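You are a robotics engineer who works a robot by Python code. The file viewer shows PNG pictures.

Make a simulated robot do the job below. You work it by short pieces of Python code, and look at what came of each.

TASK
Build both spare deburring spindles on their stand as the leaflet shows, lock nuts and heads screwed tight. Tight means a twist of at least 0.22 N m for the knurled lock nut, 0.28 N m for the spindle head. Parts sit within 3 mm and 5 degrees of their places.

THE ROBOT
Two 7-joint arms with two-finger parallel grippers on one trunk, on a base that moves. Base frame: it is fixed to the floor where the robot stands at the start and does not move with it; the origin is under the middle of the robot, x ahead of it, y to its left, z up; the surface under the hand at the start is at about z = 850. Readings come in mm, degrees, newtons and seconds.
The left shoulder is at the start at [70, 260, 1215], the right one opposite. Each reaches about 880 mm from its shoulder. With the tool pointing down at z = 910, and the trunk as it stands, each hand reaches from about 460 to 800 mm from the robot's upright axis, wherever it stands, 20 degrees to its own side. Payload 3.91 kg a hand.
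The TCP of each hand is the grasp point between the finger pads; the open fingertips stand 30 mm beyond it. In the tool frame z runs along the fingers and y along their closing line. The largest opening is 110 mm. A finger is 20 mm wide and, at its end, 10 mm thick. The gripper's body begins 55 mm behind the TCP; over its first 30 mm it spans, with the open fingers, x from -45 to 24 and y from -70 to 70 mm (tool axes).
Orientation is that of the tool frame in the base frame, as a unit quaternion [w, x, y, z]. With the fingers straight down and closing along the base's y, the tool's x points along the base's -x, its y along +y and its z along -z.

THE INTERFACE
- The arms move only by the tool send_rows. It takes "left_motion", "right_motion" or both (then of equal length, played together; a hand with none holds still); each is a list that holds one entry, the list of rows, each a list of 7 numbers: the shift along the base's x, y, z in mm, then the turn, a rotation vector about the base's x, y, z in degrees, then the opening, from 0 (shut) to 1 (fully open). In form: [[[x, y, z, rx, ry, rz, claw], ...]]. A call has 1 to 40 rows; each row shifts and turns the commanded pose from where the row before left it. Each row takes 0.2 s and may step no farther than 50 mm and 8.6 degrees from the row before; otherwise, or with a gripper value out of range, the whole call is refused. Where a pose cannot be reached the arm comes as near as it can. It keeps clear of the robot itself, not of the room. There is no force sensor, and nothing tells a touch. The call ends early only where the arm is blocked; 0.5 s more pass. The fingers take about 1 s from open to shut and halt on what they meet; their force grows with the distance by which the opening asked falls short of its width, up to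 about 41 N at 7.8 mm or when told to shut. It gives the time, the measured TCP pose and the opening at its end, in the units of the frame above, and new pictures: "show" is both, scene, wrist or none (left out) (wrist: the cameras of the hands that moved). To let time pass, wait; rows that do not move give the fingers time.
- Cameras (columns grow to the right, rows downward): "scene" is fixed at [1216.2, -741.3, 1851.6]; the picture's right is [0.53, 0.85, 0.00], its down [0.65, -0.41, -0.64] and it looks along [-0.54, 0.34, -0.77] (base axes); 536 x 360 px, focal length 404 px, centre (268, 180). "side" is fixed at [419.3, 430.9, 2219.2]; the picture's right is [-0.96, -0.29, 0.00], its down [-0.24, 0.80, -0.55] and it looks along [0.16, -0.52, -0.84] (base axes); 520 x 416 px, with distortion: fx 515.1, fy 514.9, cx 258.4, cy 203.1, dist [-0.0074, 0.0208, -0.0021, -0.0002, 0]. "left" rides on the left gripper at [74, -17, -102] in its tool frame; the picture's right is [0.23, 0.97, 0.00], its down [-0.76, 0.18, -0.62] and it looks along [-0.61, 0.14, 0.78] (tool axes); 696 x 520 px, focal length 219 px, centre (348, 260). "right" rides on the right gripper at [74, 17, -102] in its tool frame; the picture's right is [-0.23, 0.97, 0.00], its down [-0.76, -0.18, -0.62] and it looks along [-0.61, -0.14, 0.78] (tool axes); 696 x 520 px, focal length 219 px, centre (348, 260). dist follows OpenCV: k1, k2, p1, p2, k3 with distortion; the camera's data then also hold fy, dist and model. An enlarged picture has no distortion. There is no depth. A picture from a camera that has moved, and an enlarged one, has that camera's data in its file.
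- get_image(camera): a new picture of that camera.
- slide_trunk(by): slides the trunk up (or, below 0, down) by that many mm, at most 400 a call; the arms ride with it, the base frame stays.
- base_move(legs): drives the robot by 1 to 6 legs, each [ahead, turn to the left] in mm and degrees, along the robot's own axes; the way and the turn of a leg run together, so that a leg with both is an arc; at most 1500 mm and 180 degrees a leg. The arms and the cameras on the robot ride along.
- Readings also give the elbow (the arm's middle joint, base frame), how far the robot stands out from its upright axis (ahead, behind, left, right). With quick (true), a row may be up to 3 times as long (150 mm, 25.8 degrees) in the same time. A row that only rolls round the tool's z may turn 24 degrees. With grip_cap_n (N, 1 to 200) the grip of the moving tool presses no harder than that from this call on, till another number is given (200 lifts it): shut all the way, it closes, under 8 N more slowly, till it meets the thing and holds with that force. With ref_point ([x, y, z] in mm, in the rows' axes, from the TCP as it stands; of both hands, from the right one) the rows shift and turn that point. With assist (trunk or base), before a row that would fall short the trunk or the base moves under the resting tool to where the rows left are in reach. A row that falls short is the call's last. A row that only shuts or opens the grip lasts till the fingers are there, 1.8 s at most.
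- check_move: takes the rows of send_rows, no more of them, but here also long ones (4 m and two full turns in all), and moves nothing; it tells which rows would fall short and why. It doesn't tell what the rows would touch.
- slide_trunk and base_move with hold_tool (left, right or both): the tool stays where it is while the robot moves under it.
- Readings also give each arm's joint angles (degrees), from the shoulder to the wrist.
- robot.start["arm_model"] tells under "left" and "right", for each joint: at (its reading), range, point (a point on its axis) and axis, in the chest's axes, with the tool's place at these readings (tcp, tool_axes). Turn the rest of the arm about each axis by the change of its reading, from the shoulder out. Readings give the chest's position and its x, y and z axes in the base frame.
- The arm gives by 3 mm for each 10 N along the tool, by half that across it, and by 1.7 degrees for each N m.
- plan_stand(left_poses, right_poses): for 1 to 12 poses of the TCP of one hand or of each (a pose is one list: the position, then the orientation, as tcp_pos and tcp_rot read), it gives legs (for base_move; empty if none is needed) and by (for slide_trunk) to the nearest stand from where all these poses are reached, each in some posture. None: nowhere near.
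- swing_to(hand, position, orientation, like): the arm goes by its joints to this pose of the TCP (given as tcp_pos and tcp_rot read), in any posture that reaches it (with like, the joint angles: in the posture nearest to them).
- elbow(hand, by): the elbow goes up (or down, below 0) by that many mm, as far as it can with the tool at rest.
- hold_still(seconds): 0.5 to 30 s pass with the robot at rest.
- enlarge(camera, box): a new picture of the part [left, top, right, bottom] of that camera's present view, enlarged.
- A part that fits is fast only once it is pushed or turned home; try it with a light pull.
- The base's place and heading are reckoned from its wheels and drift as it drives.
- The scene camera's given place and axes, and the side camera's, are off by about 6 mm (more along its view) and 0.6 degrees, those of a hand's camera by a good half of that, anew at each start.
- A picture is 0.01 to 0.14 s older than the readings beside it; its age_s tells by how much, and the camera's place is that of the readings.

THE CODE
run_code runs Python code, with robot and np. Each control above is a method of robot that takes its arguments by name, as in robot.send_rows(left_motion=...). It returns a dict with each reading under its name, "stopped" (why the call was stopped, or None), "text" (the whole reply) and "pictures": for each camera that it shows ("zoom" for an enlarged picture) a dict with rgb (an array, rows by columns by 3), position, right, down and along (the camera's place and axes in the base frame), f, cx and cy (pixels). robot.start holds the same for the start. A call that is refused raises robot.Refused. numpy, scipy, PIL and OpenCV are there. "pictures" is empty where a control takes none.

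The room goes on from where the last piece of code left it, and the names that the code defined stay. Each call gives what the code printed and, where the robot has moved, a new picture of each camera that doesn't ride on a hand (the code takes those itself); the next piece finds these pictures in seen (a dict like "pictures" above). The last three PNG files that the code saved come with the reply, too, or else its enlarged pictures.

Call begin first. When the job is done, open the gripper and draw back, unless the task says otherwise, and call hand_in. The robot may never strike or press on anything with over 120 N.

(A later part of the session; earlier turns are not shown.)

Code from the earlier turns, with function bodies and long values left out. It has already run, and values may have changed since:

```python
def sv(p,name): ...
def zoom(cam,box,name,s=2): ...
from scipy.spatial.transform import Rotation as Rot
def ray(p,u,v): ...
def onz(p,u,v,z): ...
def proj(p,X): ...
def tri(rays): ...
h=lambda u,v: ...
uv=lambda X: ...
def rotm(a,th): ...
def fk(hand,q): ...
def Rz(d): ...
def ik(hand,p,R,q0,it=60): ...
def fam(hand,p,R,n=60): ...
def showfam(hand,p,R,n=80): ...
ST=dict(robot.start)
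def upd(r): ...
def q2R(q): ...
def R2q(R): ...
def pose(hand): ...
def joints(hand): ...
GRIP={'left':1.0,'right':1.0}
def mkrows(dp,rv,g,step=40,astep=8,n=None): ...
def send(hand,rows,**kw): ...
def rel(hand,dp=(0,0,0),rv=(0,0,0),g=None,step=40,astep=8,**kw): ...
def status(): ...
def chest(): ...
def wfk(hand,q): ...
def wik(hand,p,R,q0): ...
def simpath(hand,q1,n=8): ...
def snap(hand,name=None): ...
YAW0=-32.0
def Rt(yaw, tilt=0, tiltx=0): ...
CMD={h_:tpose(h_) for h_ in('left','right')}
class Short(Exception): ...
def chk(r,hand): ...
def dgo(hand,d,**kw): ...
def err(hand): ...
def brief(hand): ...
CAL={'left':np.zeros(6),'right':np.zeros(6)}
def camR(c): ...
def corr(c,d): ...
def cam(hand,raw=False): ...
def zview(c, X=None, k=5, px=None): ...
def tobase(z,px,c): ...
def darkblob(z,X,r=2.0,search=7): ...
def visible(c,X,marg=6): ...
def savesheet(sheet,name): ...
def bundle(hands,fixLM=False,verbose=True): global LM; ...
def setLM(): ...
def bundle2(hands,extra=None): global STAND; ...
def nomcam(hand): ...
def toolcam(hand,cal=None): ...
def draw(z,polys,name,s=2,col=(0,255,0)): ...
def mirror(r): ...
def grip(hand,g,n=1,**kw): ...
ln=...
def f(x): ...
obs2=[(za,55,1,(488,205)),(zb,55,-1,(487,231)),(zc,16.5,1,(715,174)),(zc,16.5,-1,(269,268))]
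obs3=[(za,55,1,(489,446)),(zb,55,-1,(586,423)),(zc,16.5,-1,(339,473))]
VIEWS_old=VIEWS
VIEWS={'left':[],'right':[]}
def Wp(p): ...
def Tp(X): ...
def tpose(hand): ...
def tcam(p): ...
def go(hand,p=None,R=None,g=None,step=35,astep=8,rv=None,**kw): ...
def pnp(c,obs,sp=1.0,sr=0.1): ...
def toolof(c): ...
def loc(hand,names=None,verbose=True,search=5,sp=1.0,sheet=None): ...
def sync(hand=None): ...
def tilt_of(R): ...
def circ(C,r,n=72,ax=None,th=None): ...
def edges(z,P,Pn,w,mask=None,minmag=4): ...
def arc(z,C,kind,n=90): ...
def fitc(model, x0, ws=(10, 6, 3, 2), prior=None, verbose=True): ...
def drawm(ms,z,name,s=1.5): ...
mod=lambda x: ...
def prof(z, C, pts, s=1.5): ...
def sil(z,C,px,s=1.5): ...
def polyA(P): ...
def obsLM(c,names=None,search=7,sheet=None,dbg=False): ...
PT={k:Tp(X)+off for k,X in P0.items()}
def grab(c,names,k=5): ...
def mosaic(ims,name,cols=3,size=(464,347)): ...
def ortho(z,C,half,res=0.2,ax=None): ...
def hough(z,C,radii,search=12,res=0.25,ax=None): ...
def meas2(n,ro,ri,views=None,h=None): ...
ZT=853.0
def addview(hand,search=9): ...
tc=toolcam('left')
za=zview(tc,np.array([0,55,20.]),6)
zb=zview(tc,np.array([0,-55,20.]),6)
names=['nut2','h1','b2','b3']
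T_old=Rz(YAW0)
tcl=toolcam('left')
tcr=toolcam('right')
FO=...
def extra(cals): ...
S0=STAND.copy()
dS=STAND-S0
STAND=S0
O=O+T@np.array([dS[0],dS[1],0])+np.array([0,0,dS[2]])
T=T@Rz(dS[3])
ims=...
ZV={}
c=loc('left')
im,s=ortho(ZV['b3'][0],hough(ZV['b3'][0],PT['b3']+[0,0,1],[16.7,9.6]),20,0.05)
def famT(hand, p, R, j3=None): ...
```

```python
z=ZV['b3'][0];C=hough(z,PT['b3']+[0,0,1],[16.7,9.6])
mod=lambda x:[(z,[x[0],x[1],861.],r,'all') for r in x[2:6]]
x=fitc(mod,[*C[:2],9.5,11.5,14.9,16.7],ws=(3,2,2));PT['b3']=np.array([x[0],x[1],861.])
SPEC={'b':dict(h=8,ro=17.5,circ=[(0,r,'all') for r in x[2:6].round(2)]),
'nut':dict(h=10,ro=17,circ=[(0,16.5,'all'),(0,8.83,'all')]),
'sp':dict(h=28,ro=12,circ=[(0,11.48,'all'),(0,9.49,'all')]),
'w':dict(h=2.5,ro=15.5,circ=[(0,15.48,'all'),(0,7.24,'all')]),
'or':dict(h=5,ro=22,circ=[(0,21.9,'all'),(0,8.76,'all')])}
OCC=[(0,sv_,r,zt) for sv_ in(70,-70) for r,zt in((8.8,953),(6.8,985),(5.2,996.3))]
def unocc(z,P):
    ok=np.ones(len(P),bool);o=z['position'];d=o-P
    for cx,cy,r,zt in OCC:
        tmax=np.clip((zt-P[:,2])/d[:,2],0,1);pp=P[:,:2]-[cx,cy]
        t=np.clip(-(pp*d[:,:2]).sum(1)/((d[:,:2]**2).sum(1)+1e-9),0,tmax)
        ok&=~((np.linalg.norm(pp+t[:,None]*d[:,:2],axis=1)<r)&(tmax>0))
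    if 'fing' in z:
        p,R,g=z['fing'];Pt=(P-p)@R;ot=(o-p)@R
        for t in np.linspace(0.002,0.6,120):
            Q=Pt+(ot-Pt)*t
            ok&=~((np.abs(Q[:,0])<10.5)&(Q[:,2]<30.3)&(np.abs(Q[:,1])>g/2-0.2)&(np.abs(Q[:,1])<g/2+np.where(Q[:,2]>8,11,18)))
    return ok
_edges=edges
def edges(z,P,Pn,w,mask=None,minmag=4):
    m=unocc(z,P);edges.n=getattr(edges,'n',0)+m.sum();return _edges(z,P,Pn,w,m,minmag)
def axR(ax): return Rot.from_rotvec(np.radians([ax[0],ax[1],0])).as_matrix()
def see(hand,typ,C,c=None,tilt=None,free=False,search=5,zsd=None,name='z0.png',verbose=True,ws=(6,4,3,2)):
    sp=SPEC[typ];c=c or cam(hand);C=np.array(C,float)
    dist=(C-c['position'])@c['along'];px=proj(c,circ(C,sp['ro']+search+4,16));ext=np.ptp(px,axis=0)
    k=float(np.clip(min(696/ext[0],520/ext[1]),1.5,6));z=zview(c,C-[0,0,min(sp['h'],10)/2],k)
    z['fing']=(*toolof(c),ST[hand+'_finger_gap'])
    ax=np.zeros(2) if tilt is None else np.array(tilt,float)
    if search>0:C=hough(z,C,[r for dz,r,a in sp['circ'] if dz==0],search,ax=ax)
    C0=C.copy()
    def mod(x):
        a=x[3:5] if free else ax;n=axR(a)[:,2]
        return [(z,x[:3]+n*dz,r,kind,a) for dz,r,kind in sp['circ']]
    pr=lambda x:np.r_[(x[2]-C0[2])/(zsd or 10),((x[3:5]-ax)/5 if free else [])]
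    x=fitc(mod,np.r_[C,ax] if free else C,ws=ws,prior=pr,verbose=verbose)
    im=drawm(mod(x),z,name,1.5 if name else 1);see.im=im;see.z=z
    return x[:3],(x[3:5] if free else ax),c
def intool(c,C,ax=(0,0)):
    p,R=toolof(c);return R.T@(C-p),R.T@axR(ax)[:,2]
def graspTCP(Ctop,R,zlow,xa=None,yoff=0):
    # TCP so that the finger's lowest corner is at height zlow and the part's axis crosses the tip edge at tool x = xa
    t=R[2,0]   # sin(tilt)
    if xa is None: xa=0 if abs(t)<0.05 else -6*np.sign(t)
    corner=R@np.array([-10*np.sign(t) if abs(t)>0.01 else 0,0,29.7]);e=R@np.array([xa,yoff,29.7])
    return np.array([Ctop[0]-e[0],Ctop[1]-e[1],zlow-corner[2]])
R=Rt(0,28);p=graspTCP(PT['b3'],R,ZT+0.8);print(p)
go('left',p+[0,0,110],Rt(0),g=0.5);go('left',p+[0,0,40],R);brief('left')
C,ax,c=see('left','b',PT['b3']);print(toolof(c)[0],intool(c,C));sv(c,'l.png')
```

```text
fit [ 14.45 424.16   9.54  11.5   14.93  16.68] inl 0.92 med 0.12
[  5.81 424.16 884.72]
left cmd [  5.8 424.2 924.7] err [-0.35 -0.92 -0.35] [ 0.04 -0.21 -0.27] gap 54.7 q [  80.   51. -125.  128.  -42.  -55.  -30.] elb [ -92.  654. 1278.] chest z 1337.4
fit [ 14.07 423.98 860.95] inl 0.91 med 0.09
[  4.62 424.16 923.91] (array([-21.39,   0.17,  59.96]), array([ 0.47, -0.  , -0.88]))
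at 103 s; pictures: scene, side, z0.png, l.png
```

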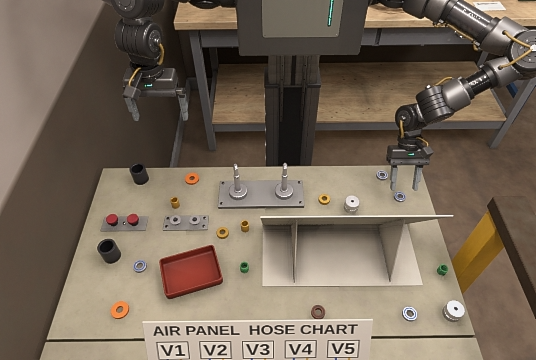

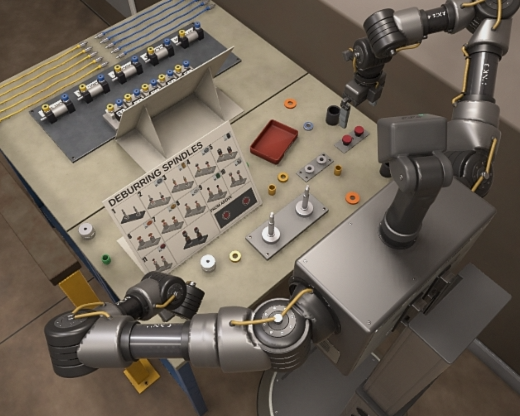

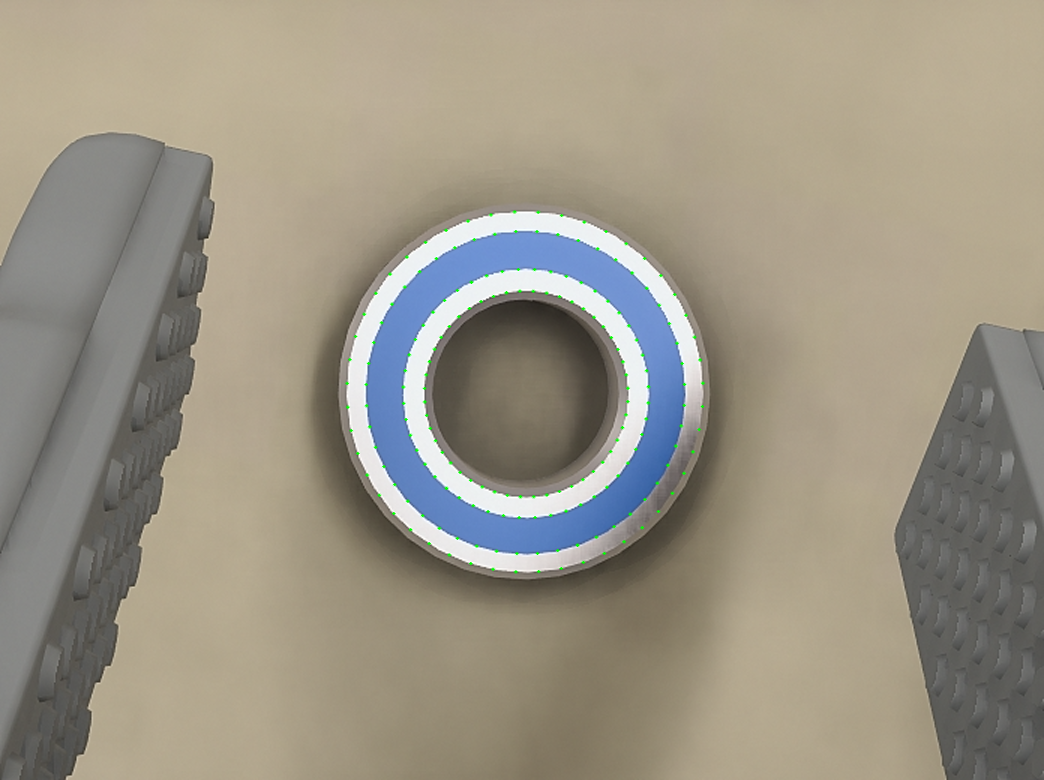

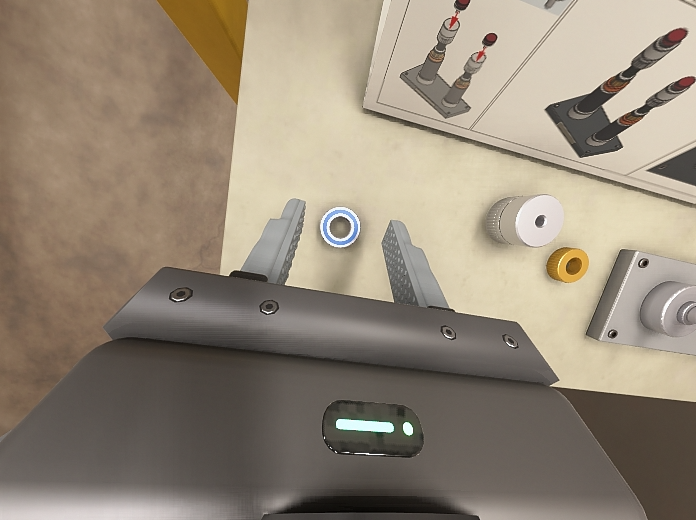

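```python
def approach(hand,typ,name,zlow_rel,xa=None,hs=(8,2,0),top=None):
    # zlow_rel: height of the finger's lowest corner relative to the part's top face
    C=PT[name].copy();C,ax,c=see(hand,typ,C,search=3,name=None,verbose=False)
    for hh in hs:
        p,R=toolof(c);tgt=graspTCP(C,R,C[2]+zlow_rel+hh,xa)
        dgo(hand,tgt-p,step=12)
        C,ax,c=see(hand,typ,C,search=2,name=None,verbose=False)
        p,R=toolof(c);print(' h',hh,'off',(p-graspTCP(C,R,C[2]+zlow_rel+hh,xa)).round(2),'part',C.round(2),'q',round(fitc.q,2))
    return C,c
HELD={}
def close(hand,typ,C,cap=25):
    grip(hand,0,grip_cap_n=cap)
    C2,ax,c=see(hand,typ,C,search=2,name=None,verbose=False,free=True)
    HELD[hand]=(typ,*intool(c,C2,ax));print('closed gap',ST[hand+'_finger_gap'],'in tool',HELD[hand][1].round(2),'tilt',ax.round(1),'q',round(fitc.q,2))
def held(hand,c=None,name='z0.png',free=True,search=2,verbose=True,zsd=None):
    typ,o,n=HELD[hand];c=c or cam(hand);p,R=toolof(c);nn=R@n;ax=np.degrees([-nn[1],nn[0]])
    C,ax,c=see(hand,typ,p+R@o,c=c,tilt=ax,free=free,search=search,name=name,verbose=False,zsd=zsd)
    o2,n2=intool(c,C,ax)
    if verbose:print('held top',C.round(2),'tilt',ax.round(2),'in tool',o2.round(2),'slip',(o2-o).round(2),'q',round(fitc.q,2),'gap',ST[hand+'_finger_gap'])
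    if fitc.q>0.3:HELD[hand]=(typ,o2,n2)
    return C,ax,c
C,c=approach('left','b','b3',-7.2)
close('left','b',C,25)
dgo('left',[0,0,30],step=10);held('left');brief('left')
```

```text
h 8 off [ 0.78  0.26 -0.37] part [ 15.17 425.26 860.33] q 0.93
 h 2 off [-0.28  0.09  0.43] part [ 14.93 423.96 859.48] q 0.92
 h 0 off [-0.28 -0.04  0.37] part [ 13.71 423.69 860.93] q 0.92
closed gap 34.2 in tool [-3.49  0.13 25.04] tilt [0.1 0. ] q 0.88
held top [ 14.99 424.11 891.64] tilt [ 0.08 -0.1 ] in tool [-3.5   0.12 25.06] slip [-0.02 -0.01  0.02] q 0.89 gap 33.8
left cmd [  6.  423.7 915.4] err [-1.04 -0.24  0.86] [ 0.04 -0.21 -0.27] gap 33.8 q [  78.   51. -123.  127.  -41.  -55.  -33.] elb [ -98.  657. 1268.] chest z 1337.4
at 107 s; pictures: scene, side, z0.png
```

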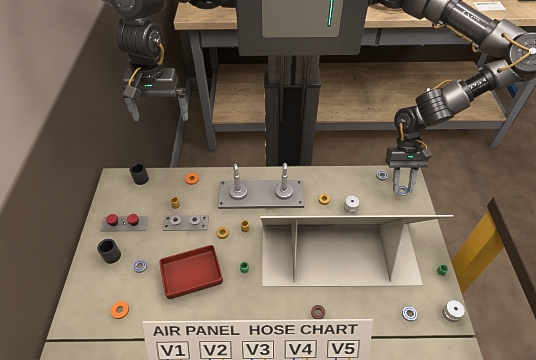

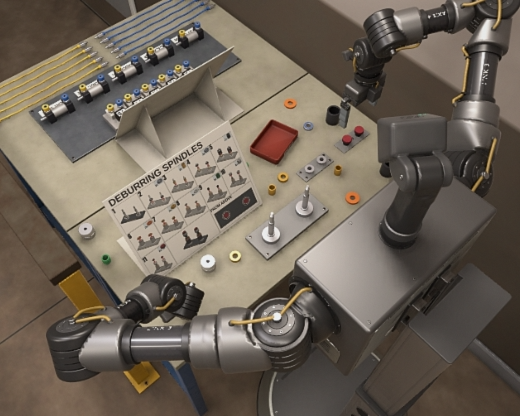

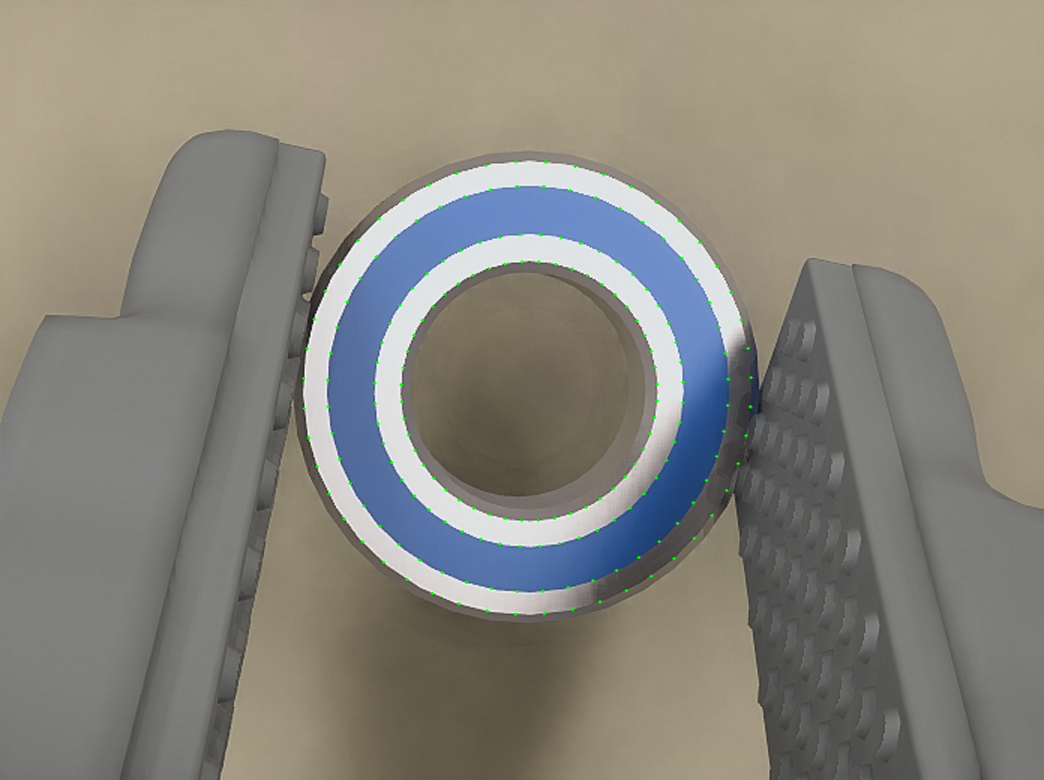

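```python
SH={'L':np.array([0,70.]),'R':np.array([0,-70.])}
def carry(hand,Ctop,R=None,**kw):
    R=CMD[hand][1] if R is None else R
    go(hand,np.array(Ctop,float)-R@HELD[hand][1],R,**kw)
def look(hand,name=None,free=True,verbose=True,zsd=None):
    c=loc(hand,verbose=False);C,ax,c=held(hand,c,name=name,free=free,verbose=False,zsd=zsd)
    look.c=c;typ=HELD[hand][0];B=C-axR(ax)[:,2]*SPEC[typ]['h']
    if verbose:print(' bottom',B.round(2),'tilt',ax.round(1),'tool',HELD[hand][1].round(2),'q',round(fitc.q,2),'lm',''.join(c.get('obs',['NONE'])),'cmd-true',(CMD[hand][0]-toolof(c)[0]).round(2),'gap',ST[hand+'_finger_gap'])
    return B,ax
def servo(hand,xy,zb,tol=0.12,n=4,step=10,name=None,**kw):
    B,ax=look(hand,verbose=False,**kw)
    for i in range(n):
        d=np.r_[xy,zb]-B
        if i>0 and np.hypot(*d[:2])<tol and abs(d[2])<0.5:break
        dgo(hand,d,step=step);B,ax=look(hand,name=name,**kw)
    return B,ax
carry('left',[10,400,1040]);carry('left',[0,70,1040]);brief('left')
servo('left',SH['L'],1000,name='z0.png');sv(look.c,'l.png');brief('left')
```

```text
!! ['left hand out of reach, approached as far as the arm can: row 5 (row 5: joint 3, 4 at its end (1 is at the shoulder); short by 16.0 mm and 0.0 degrees)'] None
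Traceback (most recent call last):
  File "code33", line 18, in <module>
    carry('left',[10,400,1040]);carry('left',[0,70,1040]);brief('left')
    ~~~~~^^^^^^^^^^^^^^^^^^^^^^
  File "code33", line 5, in carry
    go(hand,np.array(Ctop,float)-R@HELD[hand][1],R,**kw)
    ~~^^^^^^^^^^^^^^^^^^^^^^^^^^^^^^^^^^^^^^^^^^^^^^^^^^
  File "code20", line 21, in go
    CMD[hand]=(p,R);chk(r,hand)
                    ~~~^^^^^^^^
  File "code14", line 18, in chk
    print('!!',bad,r.get('stopped'));sync(hand);raise Short()
                                                ^^^^^^^^^^^^^
Short
at 109 s; pictures: scene, side
```

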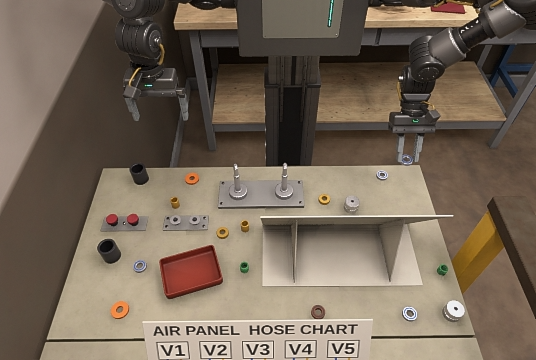

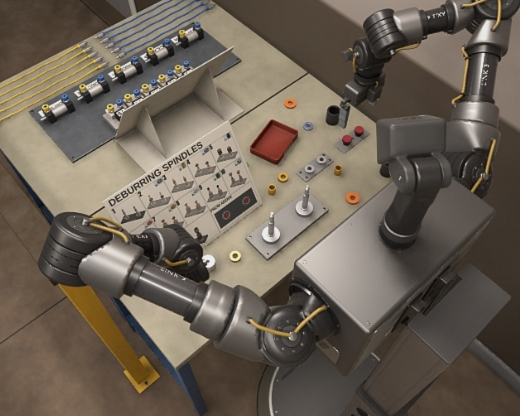

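```python
brief('left')
def can(hand,p,R=None,rv=None):
    p0,R0=CMD[hand];R=R0 if R is None else R
    if rv is None: rv=np.degrees(Rot.from_matrix(R@R0.T).as_rotvec())
    rows=mkrows(T@(np.array(p,float)-p0),T@np.array(rv,float),GRIP[hand],35,8)
    t=robot.check_move(**{hand+'_motion':[rows[:40]]})['text'];return t
_go=go
def go(hand,p=None,R=None,rv=None,force=False,**kw):
    p0,R0=CMD[hand];pp=p0 if p is None else np.array(p,float)
    big=np.linalg.norm(pp-p0)>25 or rv is not None or (R is not None and np.abs(R-R0).max()>0.1)
    if big and not force:
        t=can(hand,pp,R,rv)
        if 'every row is in reach' not in t: print('NOT MOVED:',t);raise Short()
    return _go(hand,p,R,rv=rv,**kw)
carry('left',[20,250,1020],Rt(0,28));brief('left')
carry('left',[0,70,1025],Rt(-10,28));brief('left')
servo('left',SH['L'],1000,name='z0.png');sv(look.c,'l.png');brief('left')
```

```text
left cmd [   2.   402.9 1048.1] err [ 0.4  -0.63  0.19] [-0.11 -0.05 -0.07] gap 33.8 q [ 115.   32. -147.  144.  -48.  -45.    5.] elb [ -35.  562. 1456.] chest z 1336.5
left cmd [  11.3  250.1 1043.8] err [ 0.42 -1.18  1.8 ] [-0.2  -0.28 -0.21] gap 33.8 q [ 109.    2. -129.  137.  -68.  -35.   41.] elb [  22.  369. 1438.] chest z 1334.9
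left cmd [  -8.5   71.6 1048.8] err [ 1.15 -0.75  0.5 ] [-0.26  0.05  0.2 ] gap 33.8 q [ 108.  -19. -117.  118.  -68.  -22.   36.] elb [  -6.  229. 1433.] chest z 1333.3
 bottom [ -0.29  70.05 999.76] tilt [-0.3  0.3] tool [-3.58  0.12 25.09] q 0.92 lm s1s2s3w1w2w3 cmd-true [-1.31  1.52  0.12] gap 33.8
 bottom [  -0.23   70.07 1000.17] tilt [-0.3  0.3] tool [-3.59  0.12 25.09] q 0.93 lm s1s2s3w1w2w3 cmd-true [-1.1   1.45 -0.06] gap 33.8
 bottom [  -0.1    70.18 1000.33] tilt [-0.3  0.2] tool [-3.58  0.12 25.09] q 0.92 lm s1s2s3w1w2w3 cmd-true [-0.98  1.29 -0.38] gap 33.8
 bottom [  0.17  69.94 999.89] tilt [-0.4  0.2] tool [-3.59  0.12 25.1 ] q 0.92 lm s1s2s3w1w2w3 cmd-true [-1.14  1.33 -0.28] gap 33.8
left cmd [  -9.4   73.1 1031.4] err [ 0.66 -2.1   0.72] [-0.26  0.05  0.2 ] gap 33.8 q [ 106.  -20. -120.  117.  -67.  -25.   36.] elb [  -9.  225. 1420.] chest z 1338.7
at 116 s; pictures: scene, side, z0.png, l.png
```

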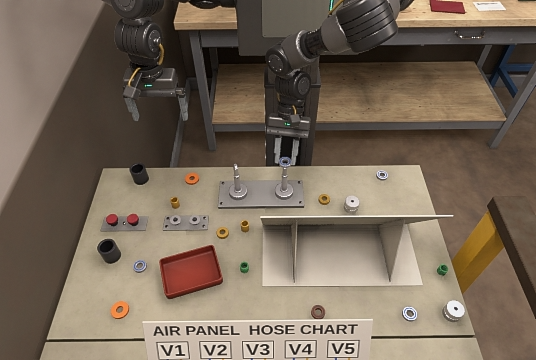

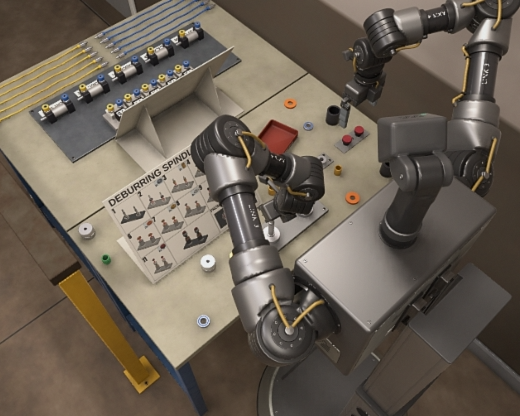

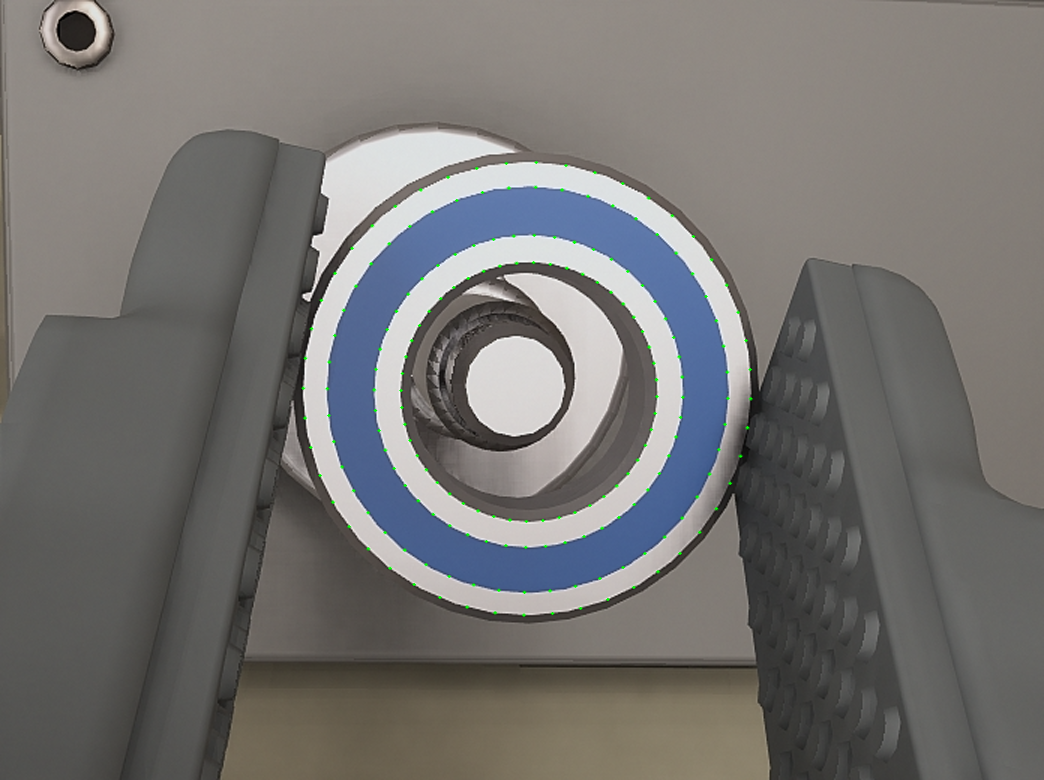

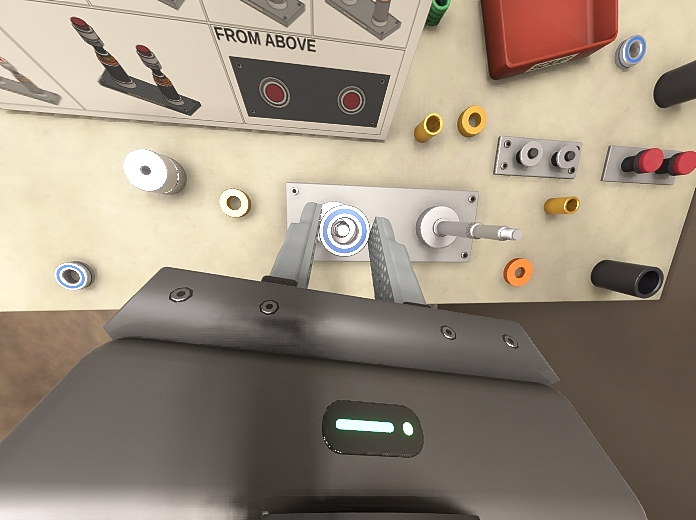

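```python
z=see.z;z2=dict(z);z2.pop('fing');OC_=OCC;OCC=[]
x=fitc(lambda x:[(z2,[x[0],x[1],996.],x[2],'all')],[0,70,4],ws=(4,3,2));OCC=OC_
print(can('left',CMD['left'][0]-[0,0,118]))
servo('left',SH['L'],980,n=2)
servo('left',SH['L'],957,name='z0.png');brief('left')
```

```text
fit [-0.02 69.91  3.96] inl 0.94 med 0.15
every row is in reach
 bottom [  0.4   70.59 979.01] tilt [-0.2  0.3] tool [-3.59  0.12 25.1 ] q 0.91 lm s1s2s3w1w2w3 cmd-true [-1.52  0.82  0.72] gap 33.8
 bottom [ -0.12  70.14 980.11] tilt [-0.2  0.2] tool [-3.58  0.12 25.07] q 0.93 lm s1s2s3w1w2w3 cmd-true [-1.41  0.68  0.63] gap 33.8
 bottom [ -0.42  69.6  956.52] tilt [-0.1  0.3] tool [-3.59  0.12 25.09] q 0.85 lm s1s2s3w1w2w3 cmd-true [-1.01  1.08  1.09] gap 33.8
 bottom [ -0.35  69.39 957.28] tilt [-0.1  0.3] tool [-3.58  0.12 25.08] q 0.89 lm s1s2s3w1w2w3 cmd-true [-0.64  1.7   0.83] gap 33.8
 bottom [  0.49  70.46 957.27] tilt [-0.2  0.3] tool [-3.58  0.12 25.09] q 0.82 lm s1s2s3w1w2w3 cmd-true [-1.12  1.21  0.55] gap 33.8
 bottom [  0.46  70.38 957.19] tilt [-0.2  0.3] tool [-3.59  0.12 25.1 ] q 0.82 lm s1s2s3w1w2w3 cmd-true [-1.58  0.84  0.35] gap 33.8
left cmd [ -9.5  72.9 989.4] err [ 1.   -1.36  0.58] [-0.14  0.16  0.08] gap 33.8 q [  99.  -19. -122.  113.  -70.  -30.   34.] elb [   4.  226. 1372.] chest z 1333.0
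at 120 s; pictures: scene, side, z0.png
```

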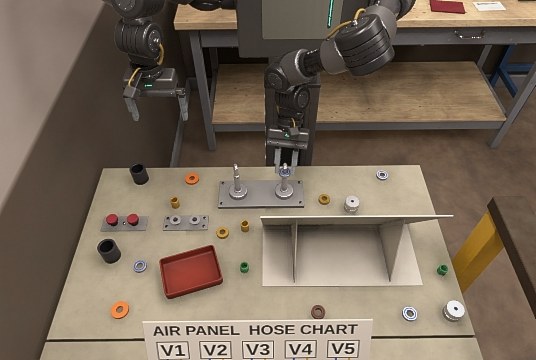

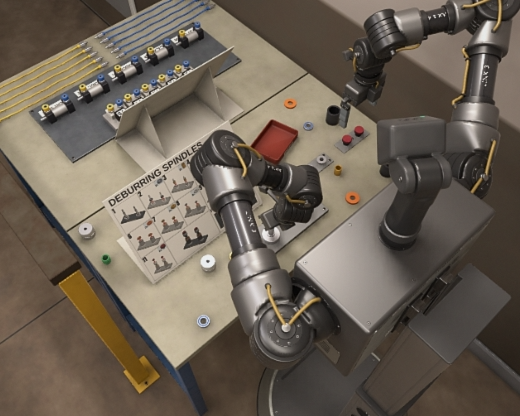

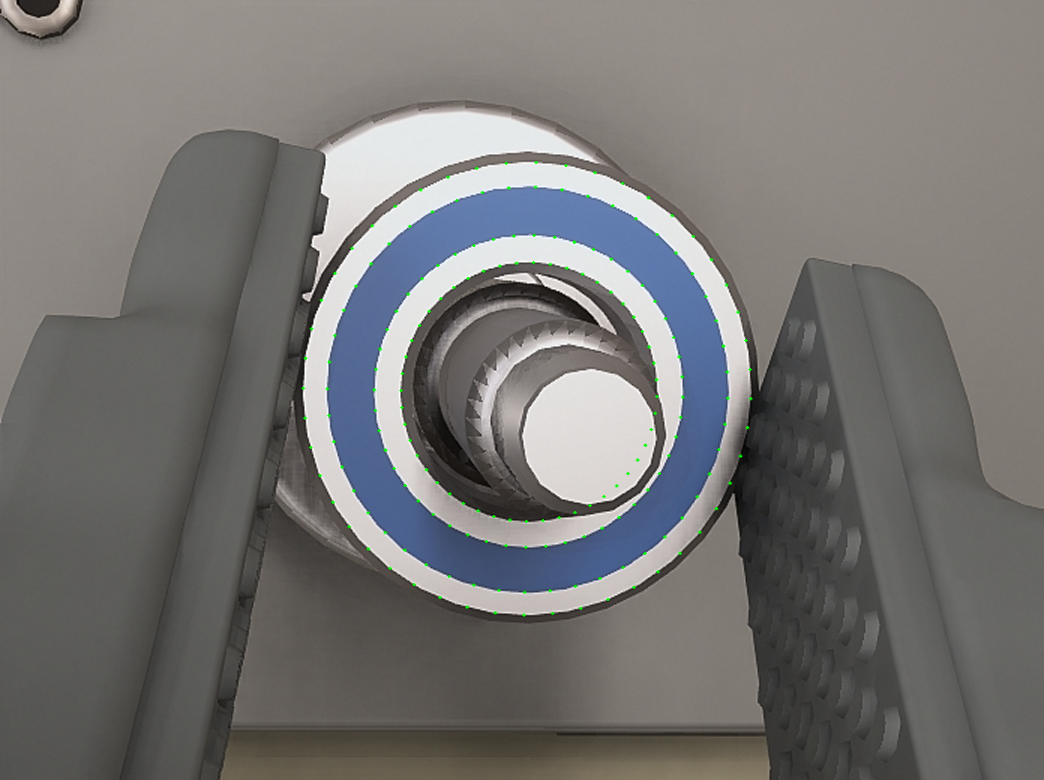

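```python
def servo(hand,xy,zb,tol=0.2,n=6,step=10,name=None,**kw):
    B,ax=look(hand,verbose=False,**kw)
    for i in range(n):
        d=np.r_[xy,zb]-B
        if np.hypot(*d[:2])<tol and abs(d[2])<0.7:break
        if np.hypot(*d[:2])<1.0:d[:2]*=0.55
        if abs(d[2])<1:d[2]*=0.5
        dgo(hand,d,step=step);B,ax=look(hand,name=name,**kw)
    return B,ax
def feed(hand,xy,zs,lagmax=1.6,name='z0.png',step=3,gain=0.5,**kw):
    # lower the held part through the heights zs (of its bottom); stop when it lags
    B,ax=look(hand,verbose=False,**kw);zc=B[2];ref=CMD[hand][0][2]-B[2]
    for zt in zs:
        d=np.r_[(np.array(xy)-B[:2])*gain,zt-zc];zc=zt
        dgo(hand,d,step=step);B,ax=look(hand,name=name,**kw)
        lag=B[2]-zc
        if lag>lagmax or np.hypot(*ax)>3.5:print('LAG',round(lag,2),'tilt',ax.round(1));return False
    return True
servo('left',SH['L'],956.5)
feed('left',SH['L'],[954,952,950,947,943,935,925])
brief('left')
```

```text
bottom [ -0.24  69.95 956.76] tilt [-0.1  0.3] tool [-3.58  0.12 25.09] q 0.86 lm s1s2s3w1w2w3 cmd-true [-1.13  1.08  0.44] gap 33.8
 bottom [ -0.3   70.01 956.71] tilt [-0.2  0.3] tool [-3.59  0.12 25.09] q 0.86 lm s1s2s3w1w2w3 cmd-true [-0.94  1.04  0.36] gap 33.8
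 bottom [ -0.3   69.97 956.75] tilt [-0.1  0.2] tool [-3.59  0.12 25.09] q 0.85 lm s1s2s3w1w2w3 cmd-true [-0.78  1.08  0.22] gap 33.8
 bottom [ -0.29  69.97 956.78] tilt [-0.1  0.3] tool [-3.59  0.12 25.1 ] q 0.85 lm s1s2s3w1w2w3 cmd-true [-0.62  1.1   0.05] gap 33.8
 bottom [  0.8   69.67 956.39] tilt [-0.2  0.3] tool [-3.59  0.12 25.11] q 0.82 lm s1s2s3w1w2w3 cmd-true [-1.56  1.4   0.29] gap 33.8
 bottom [  0.17  69.64 956.16] tilt [-0.1  0.2] tool [-3.58  0.06 25.09] q 0.85 lm s1s2s3w1w2w3 cmd-true [-1.34  1.68  0.6 ] gap 33.8
 bottom [  0.32  70.3  953.92] tilt [-0.1  0.2] tool [-3.59  0.07 25.1 ] q 0.81 lm s1s2s3w1w2w3 cmd-true [-1.55  1.2   0.66] gap 34.0
 bottom [ -0.44  70.06 952.69] tilt [-0.1  0.2] tool [-3.58  0.05 25.08] q 0.82 lm s1s2s3w1w2w3 cmd-true [-0.96  1.31 -0.09] gap 34.2
 bottom [ -0.02  69.79 950.34] tilt [-0.1  0.2] tool [-3.59  0.07 25.1 ] q 0.77 lm s1s2s3w1w2w3 cmd-true [-1.15  1.53  0.24] gap 33.6
 bottom [  0.19  70.18 947.12] tilt [-0.2  0.3] tool [-3.59  0.05 25.1 ] q 0.79 lm s1s2s3w1w2w3 cmd-true [-1.38  1.26  0.45] gap 34.0
 bottom [ -0.18  69.89 942.88] tilt [-0.1  0.2] tool [-3.59  0.04 25.09] q 0.76 lm s1s2s3w1w2w3 cmd-true [-1.1   1.47  0.71] gap 34.0
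 bottom [  0.13  69.96 935.47] tilt [-0.1  0.3] tool [-3.58  0.05 25.09] q 0.66 lm s1s2s3w1w2w3 cmd-true [-1.33  1.45  0.11] gap 34.0
 bottom [ -0.13  69.97 924.98] tilt [-0.1  0.1] tool [-3.59  0.04 25.11] q 0.62 lm s1s2s3w1w2w3 cmd-true [-1.11  1.46  0.59] gap 34.0
left cmd [ -9.7  73.1 957.4] err [ 1.25 -1.07 -0.16] [-0.14  0.16  0.08] gap 34.0 q [  92.  -18. -123.  109.  -71.  -34.   30.] elb [   9.  233. 1328.] chest z 1334.6
at 127 s; pictures: scene, side, z0.png
```

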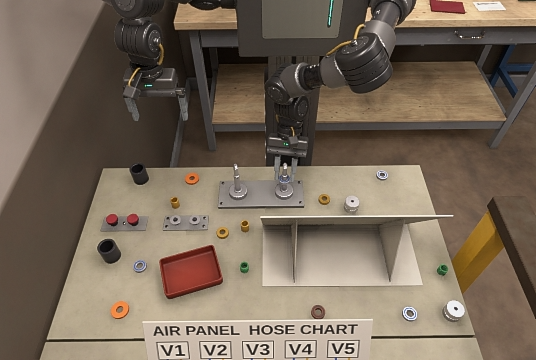

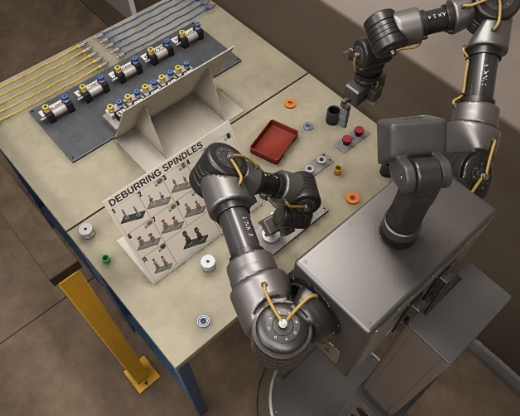

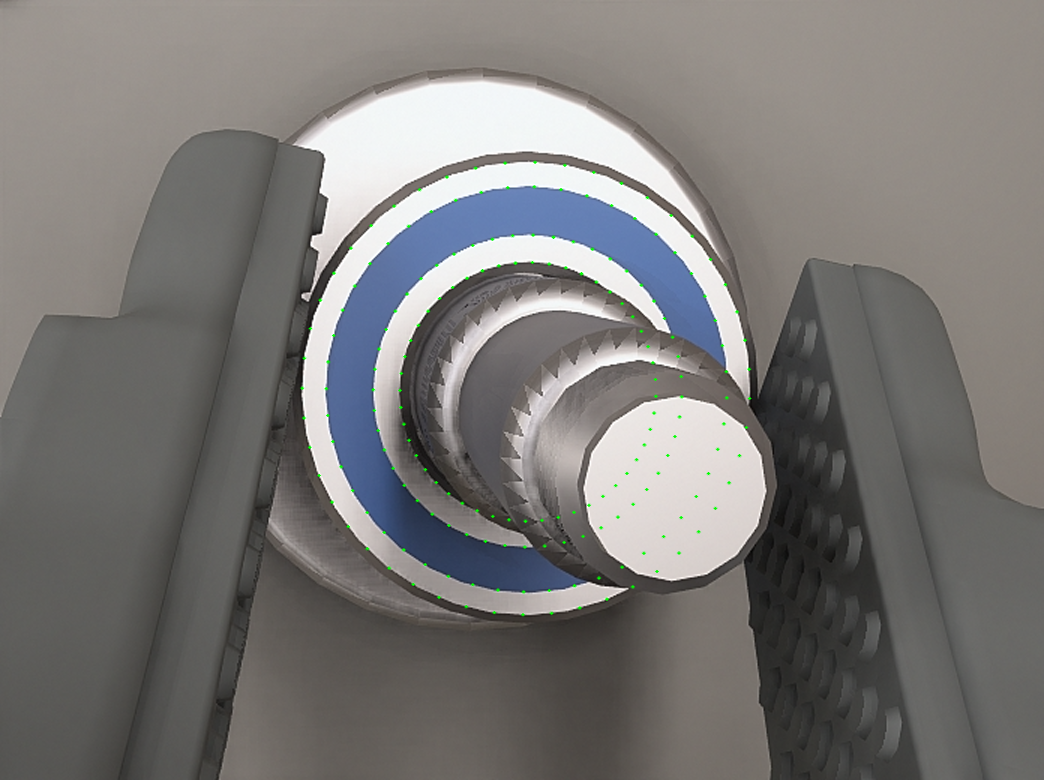

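```python
feed('left',SH['L'],[912,900,892,888,886,884.5,883,882],step=4,free=False)
brief('left');sv(look.c,'l.png')
zoom('scene',[250,150,320,210],'z1.png',1.5)
```

```text
bottom [  0.16  69.62 912.52] tilt [-0.1  0.2] tool [-3.61  0.05 25.14] q 0.55 lm s1s2s3w1w2w3 cmd-true [-1.34  1.84  0.03] gap 34.0
 bottom [ -0.01  69.65 900.42] tilt [-0.2  0.1] tool [-3.62  0.05 25.15] q 0.52 lm s1s2s3w1w2w3 cmd-true [-1.24  1.96  0.14] gap 34.0
 bottom [ -0.06  69.79 892.15] tilt [-0.2  0.1] tool [-3.62  0.05 25.16] q 0.51 lm s1s2s3w1w2 cmd-true [-1.19  1.99  0.4 ] gap 34.0
 bottom [ -0.05  69.94 888.48] tilt [-0.2  0.2] tool [-3.62  0.04 25.15] q 0.51 lm s1s2s3w1w2 cmd-true [-1.19  1.95  0.07] gap 34.0
 bottom [ -0.26  70.22 886.82] tilt [-0.3  0. ] tool [-3.61  0.06 25.13] q 0.54 lm s1s2s3w1w2 cmd-true [-0.89  1.63 -0.23] gap 34.0
 bottom [ -0.25  70.17 886.82] tilt [-0.1 -0.1] tool [-3.61  0.04 25.14] q 0.52 lm s1s2s3w1w2 cmd-true [-0.68  1.69 -1.73] gap 34.0
LAG 2.32 tilt [-0.1 -0.1]
left cmd [ -9.5  73.5 917. ] err [ 0.68 -1.59  0.91] [-0.08 -0.17  0.11] gap 34.0 q [  84.  -17. -124.  104.  -71.  -39.   25.] elb [   4.  240. 1280.] chest z 1333.6
at 132 s; pictures: scene, side, z0.png, l.png, z1.png
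```

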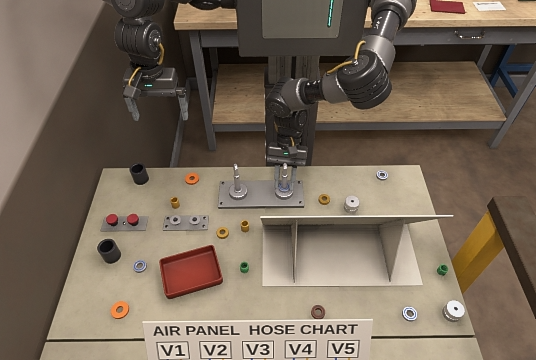

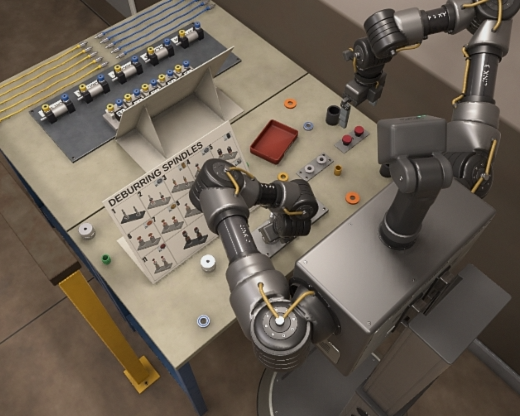

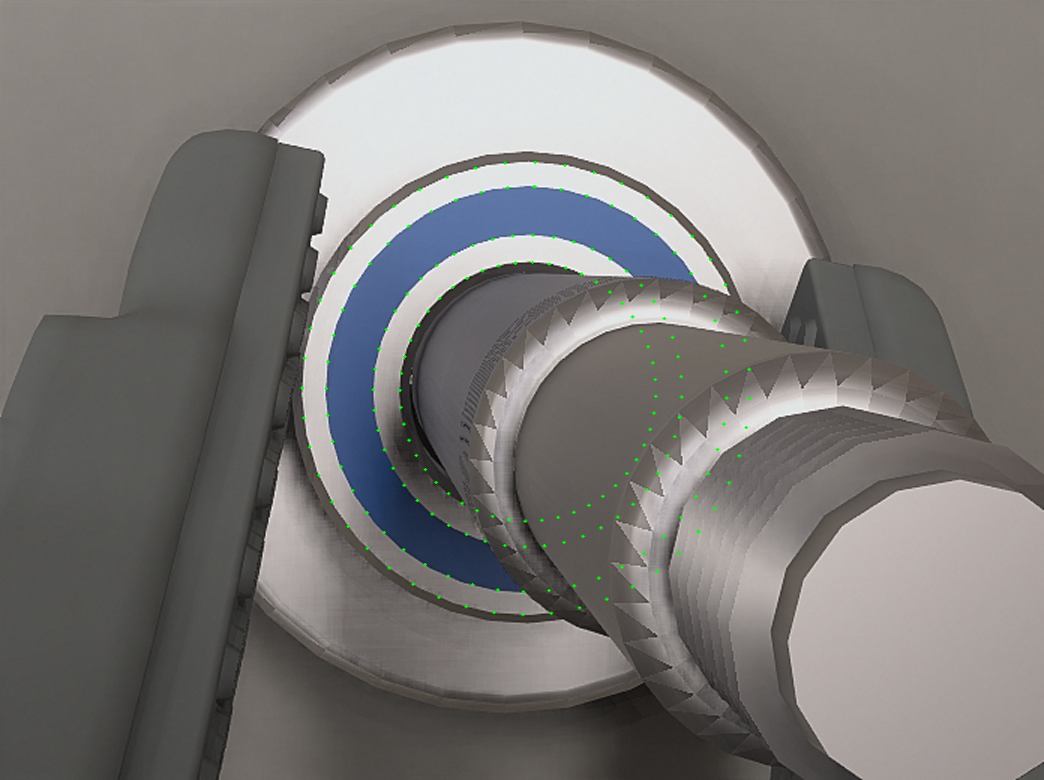

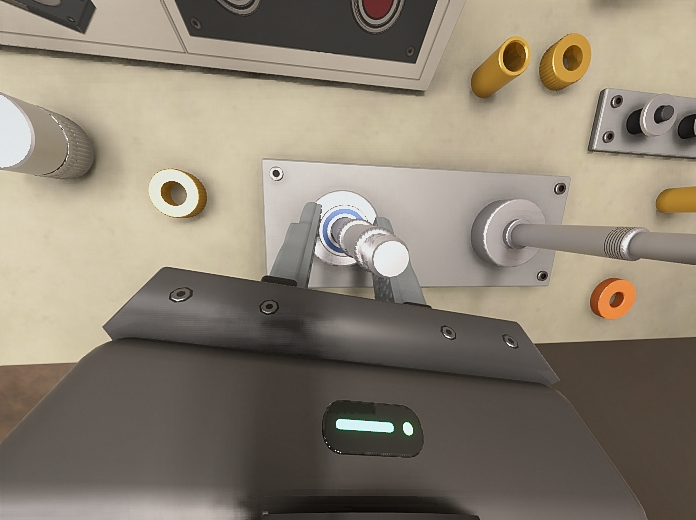

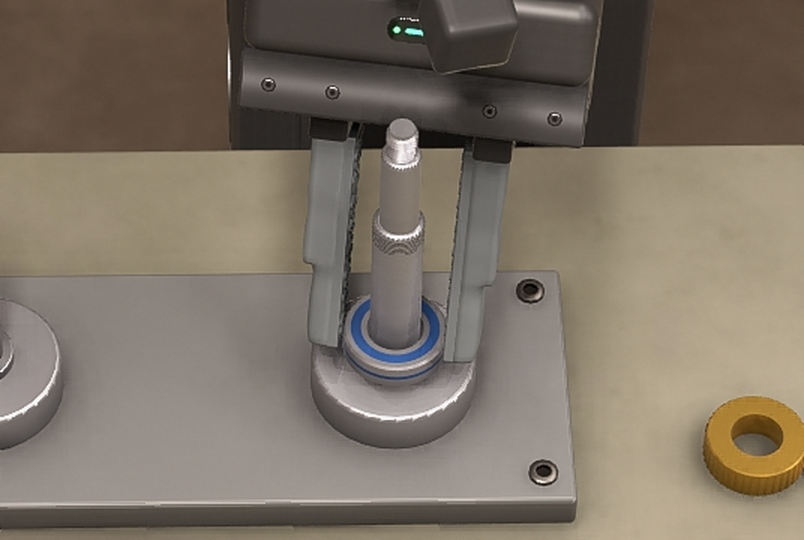

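```python
c=look.c
z=zview(c,np.array([0,-70,885.]),6)
draw(z,[circ([0,-70,zz],r,40) for zz,r in[(881,27),(885,11.5),(885,8.5)]],'z0.png',2)
z5=zview(c,np.array([0,-70,950.]),6)
draw(z5,[circ([0,-70,zz],r,40) for zz,r in[(953,8.5),(943,8.5)]],'z1.png',2)
```

```text
at 132 s; pictures: z0.png, z1.png
```

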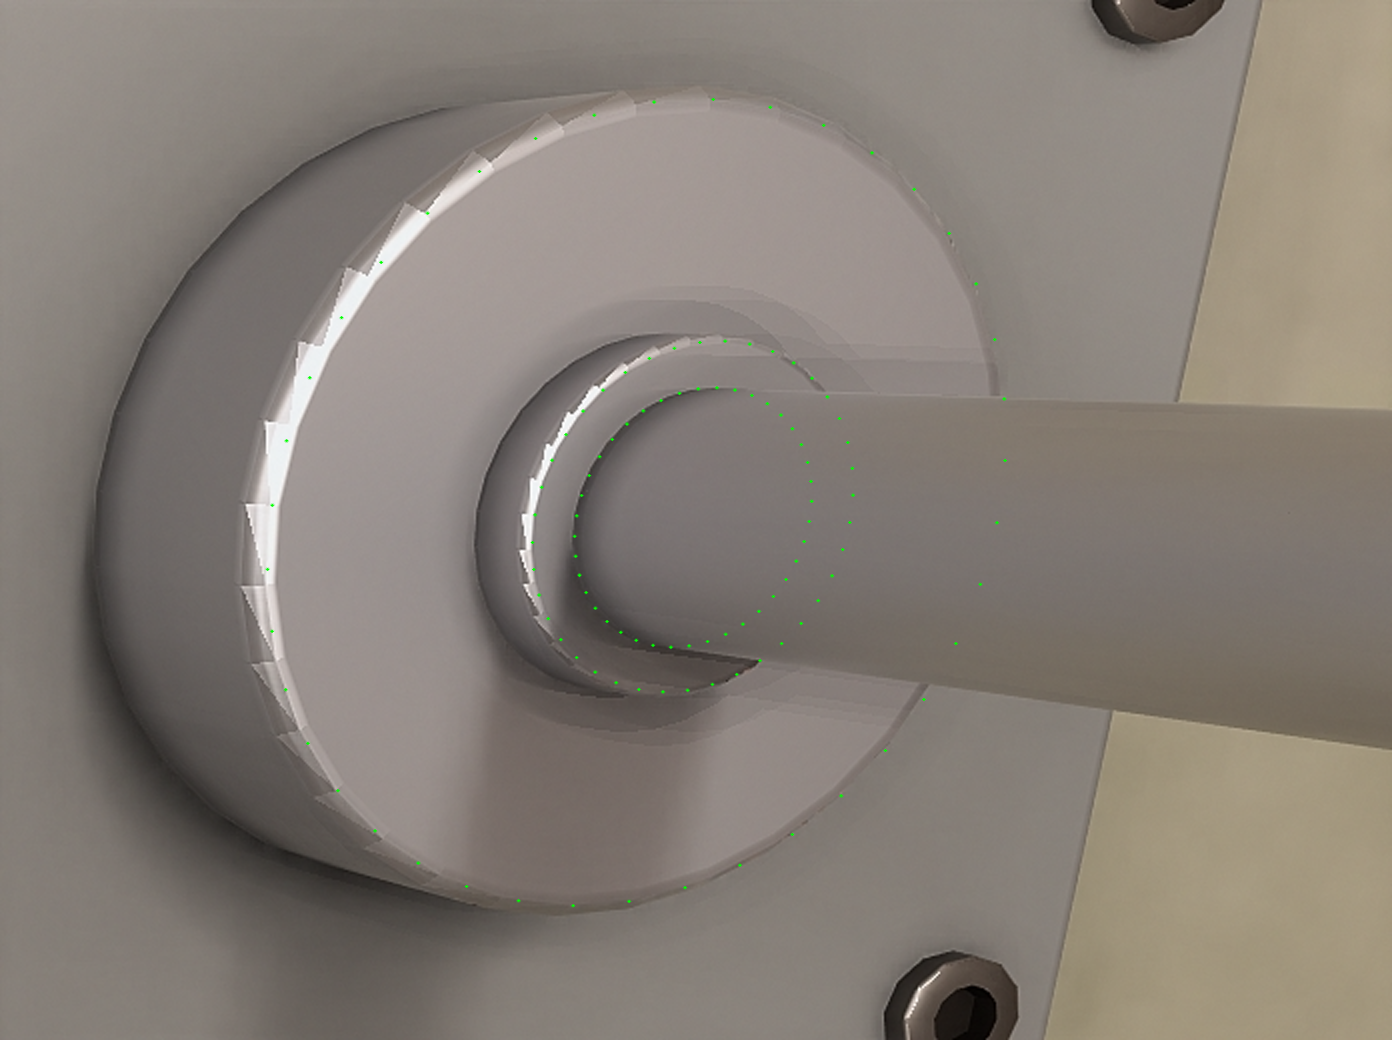

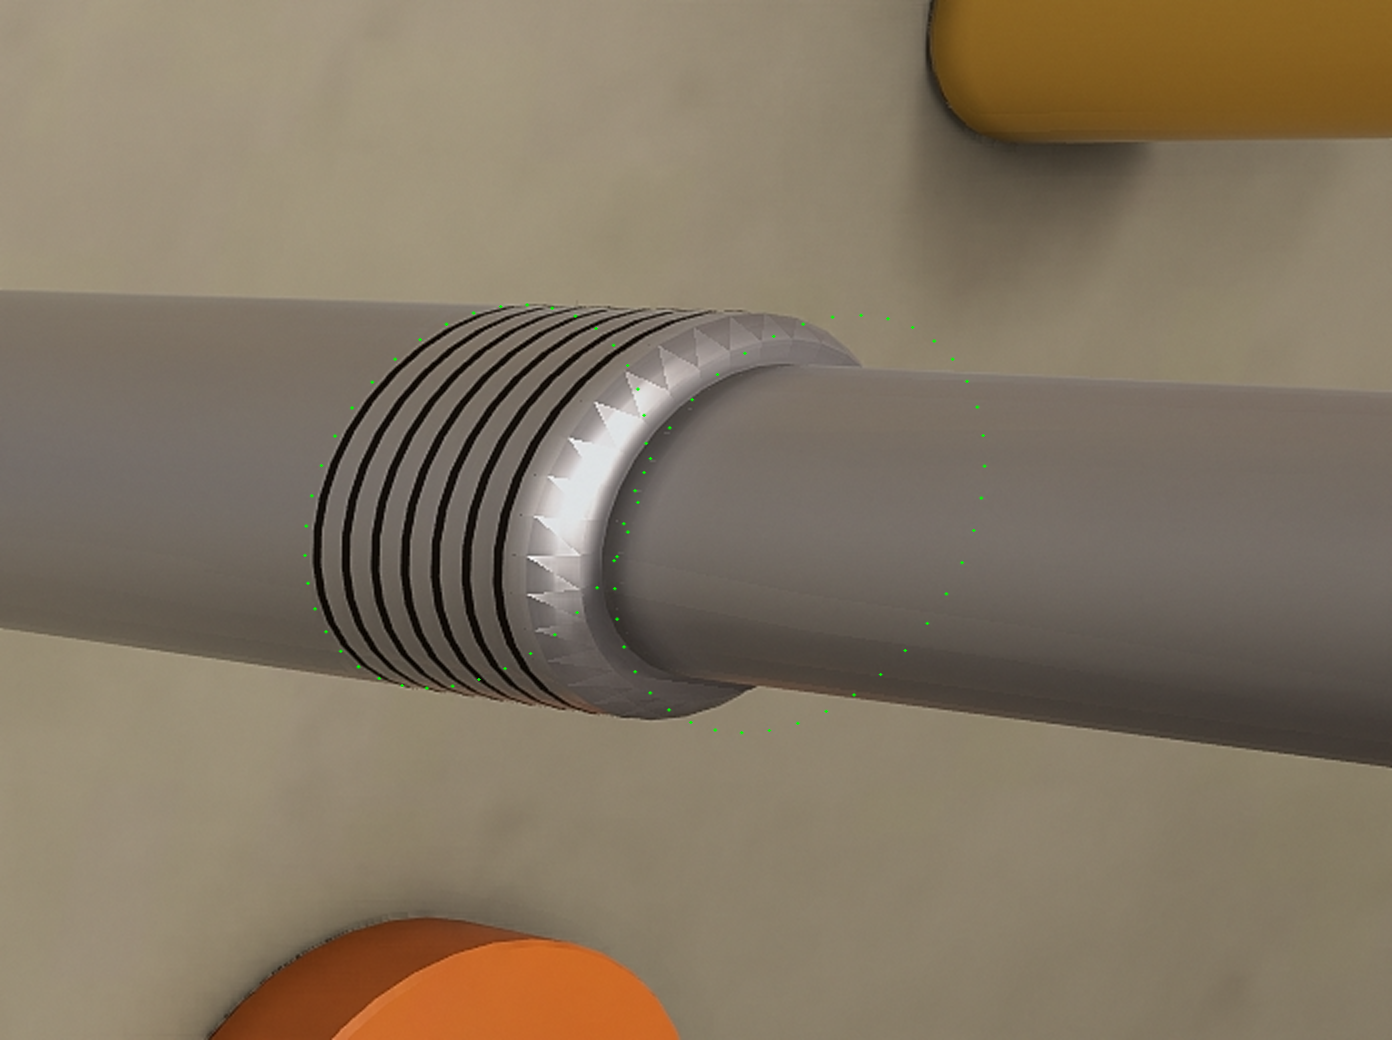

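```python
for i in range(2):
    dgo('left',[0,0,-1.3]);look('left',free=False)
dgo('left',[0,0,4.0]);look('left',free=False)
z=ZV['b3'][0];C=PT['b3']
for zt in(861,863):
    x=fitc(lambda x:[(z,[x[0],x[1],zt],r,'all') for r in x[2:6]],[*(z['position'][:2]+(C[:2]-z['position'][:2])*(z['position'][2]-zt)/(z['position'][2]-861)),9.5,11.5,14.9,16.6],ws=(3,2,2))
draw(z,[circ([x[0],x[1],zz],r,40) for zz,r in[(853.8,17.4),(853.8,8.75),(862.2,8.75),(858,17.4)]],'z0.png',2)
```

```text
bottom [ -0.24  70.19 886.78] tilt [-0.1 -0.1] tool [-3.61  0.04 25.14] q 0.5 lm s1s2s3w1w2 cmd-true [-0.7   1.67 -2.99] gap 34.0
 bottom [ -0.24  70.17 886.77] tilt [-0.1 -0.2] tool [-3.61  0.04 25.13] q 0.53 lm s1s2s3w1w2 cmd-true [-0.65  1.68 -4.25] gap 34.0
 bottom [ -0.25  70.16 886.8 ] tilt [-0.1  0. ] tool [-3.6   0.05 25.11] q 0.51 lm s1s2s3w1w2 cmd-true [-0.76  1.69 -0.29] gap 34.0
fit [ 14.45 424.16   9.54  11.5   14.93  16.68] inl 0.92 med 0.11
fit [ 14.8  423.26   9.47  11.41  14.81  16.55] inl 0.91 med 0.11
at 133 s; pictures: scene, side, z0.png
```

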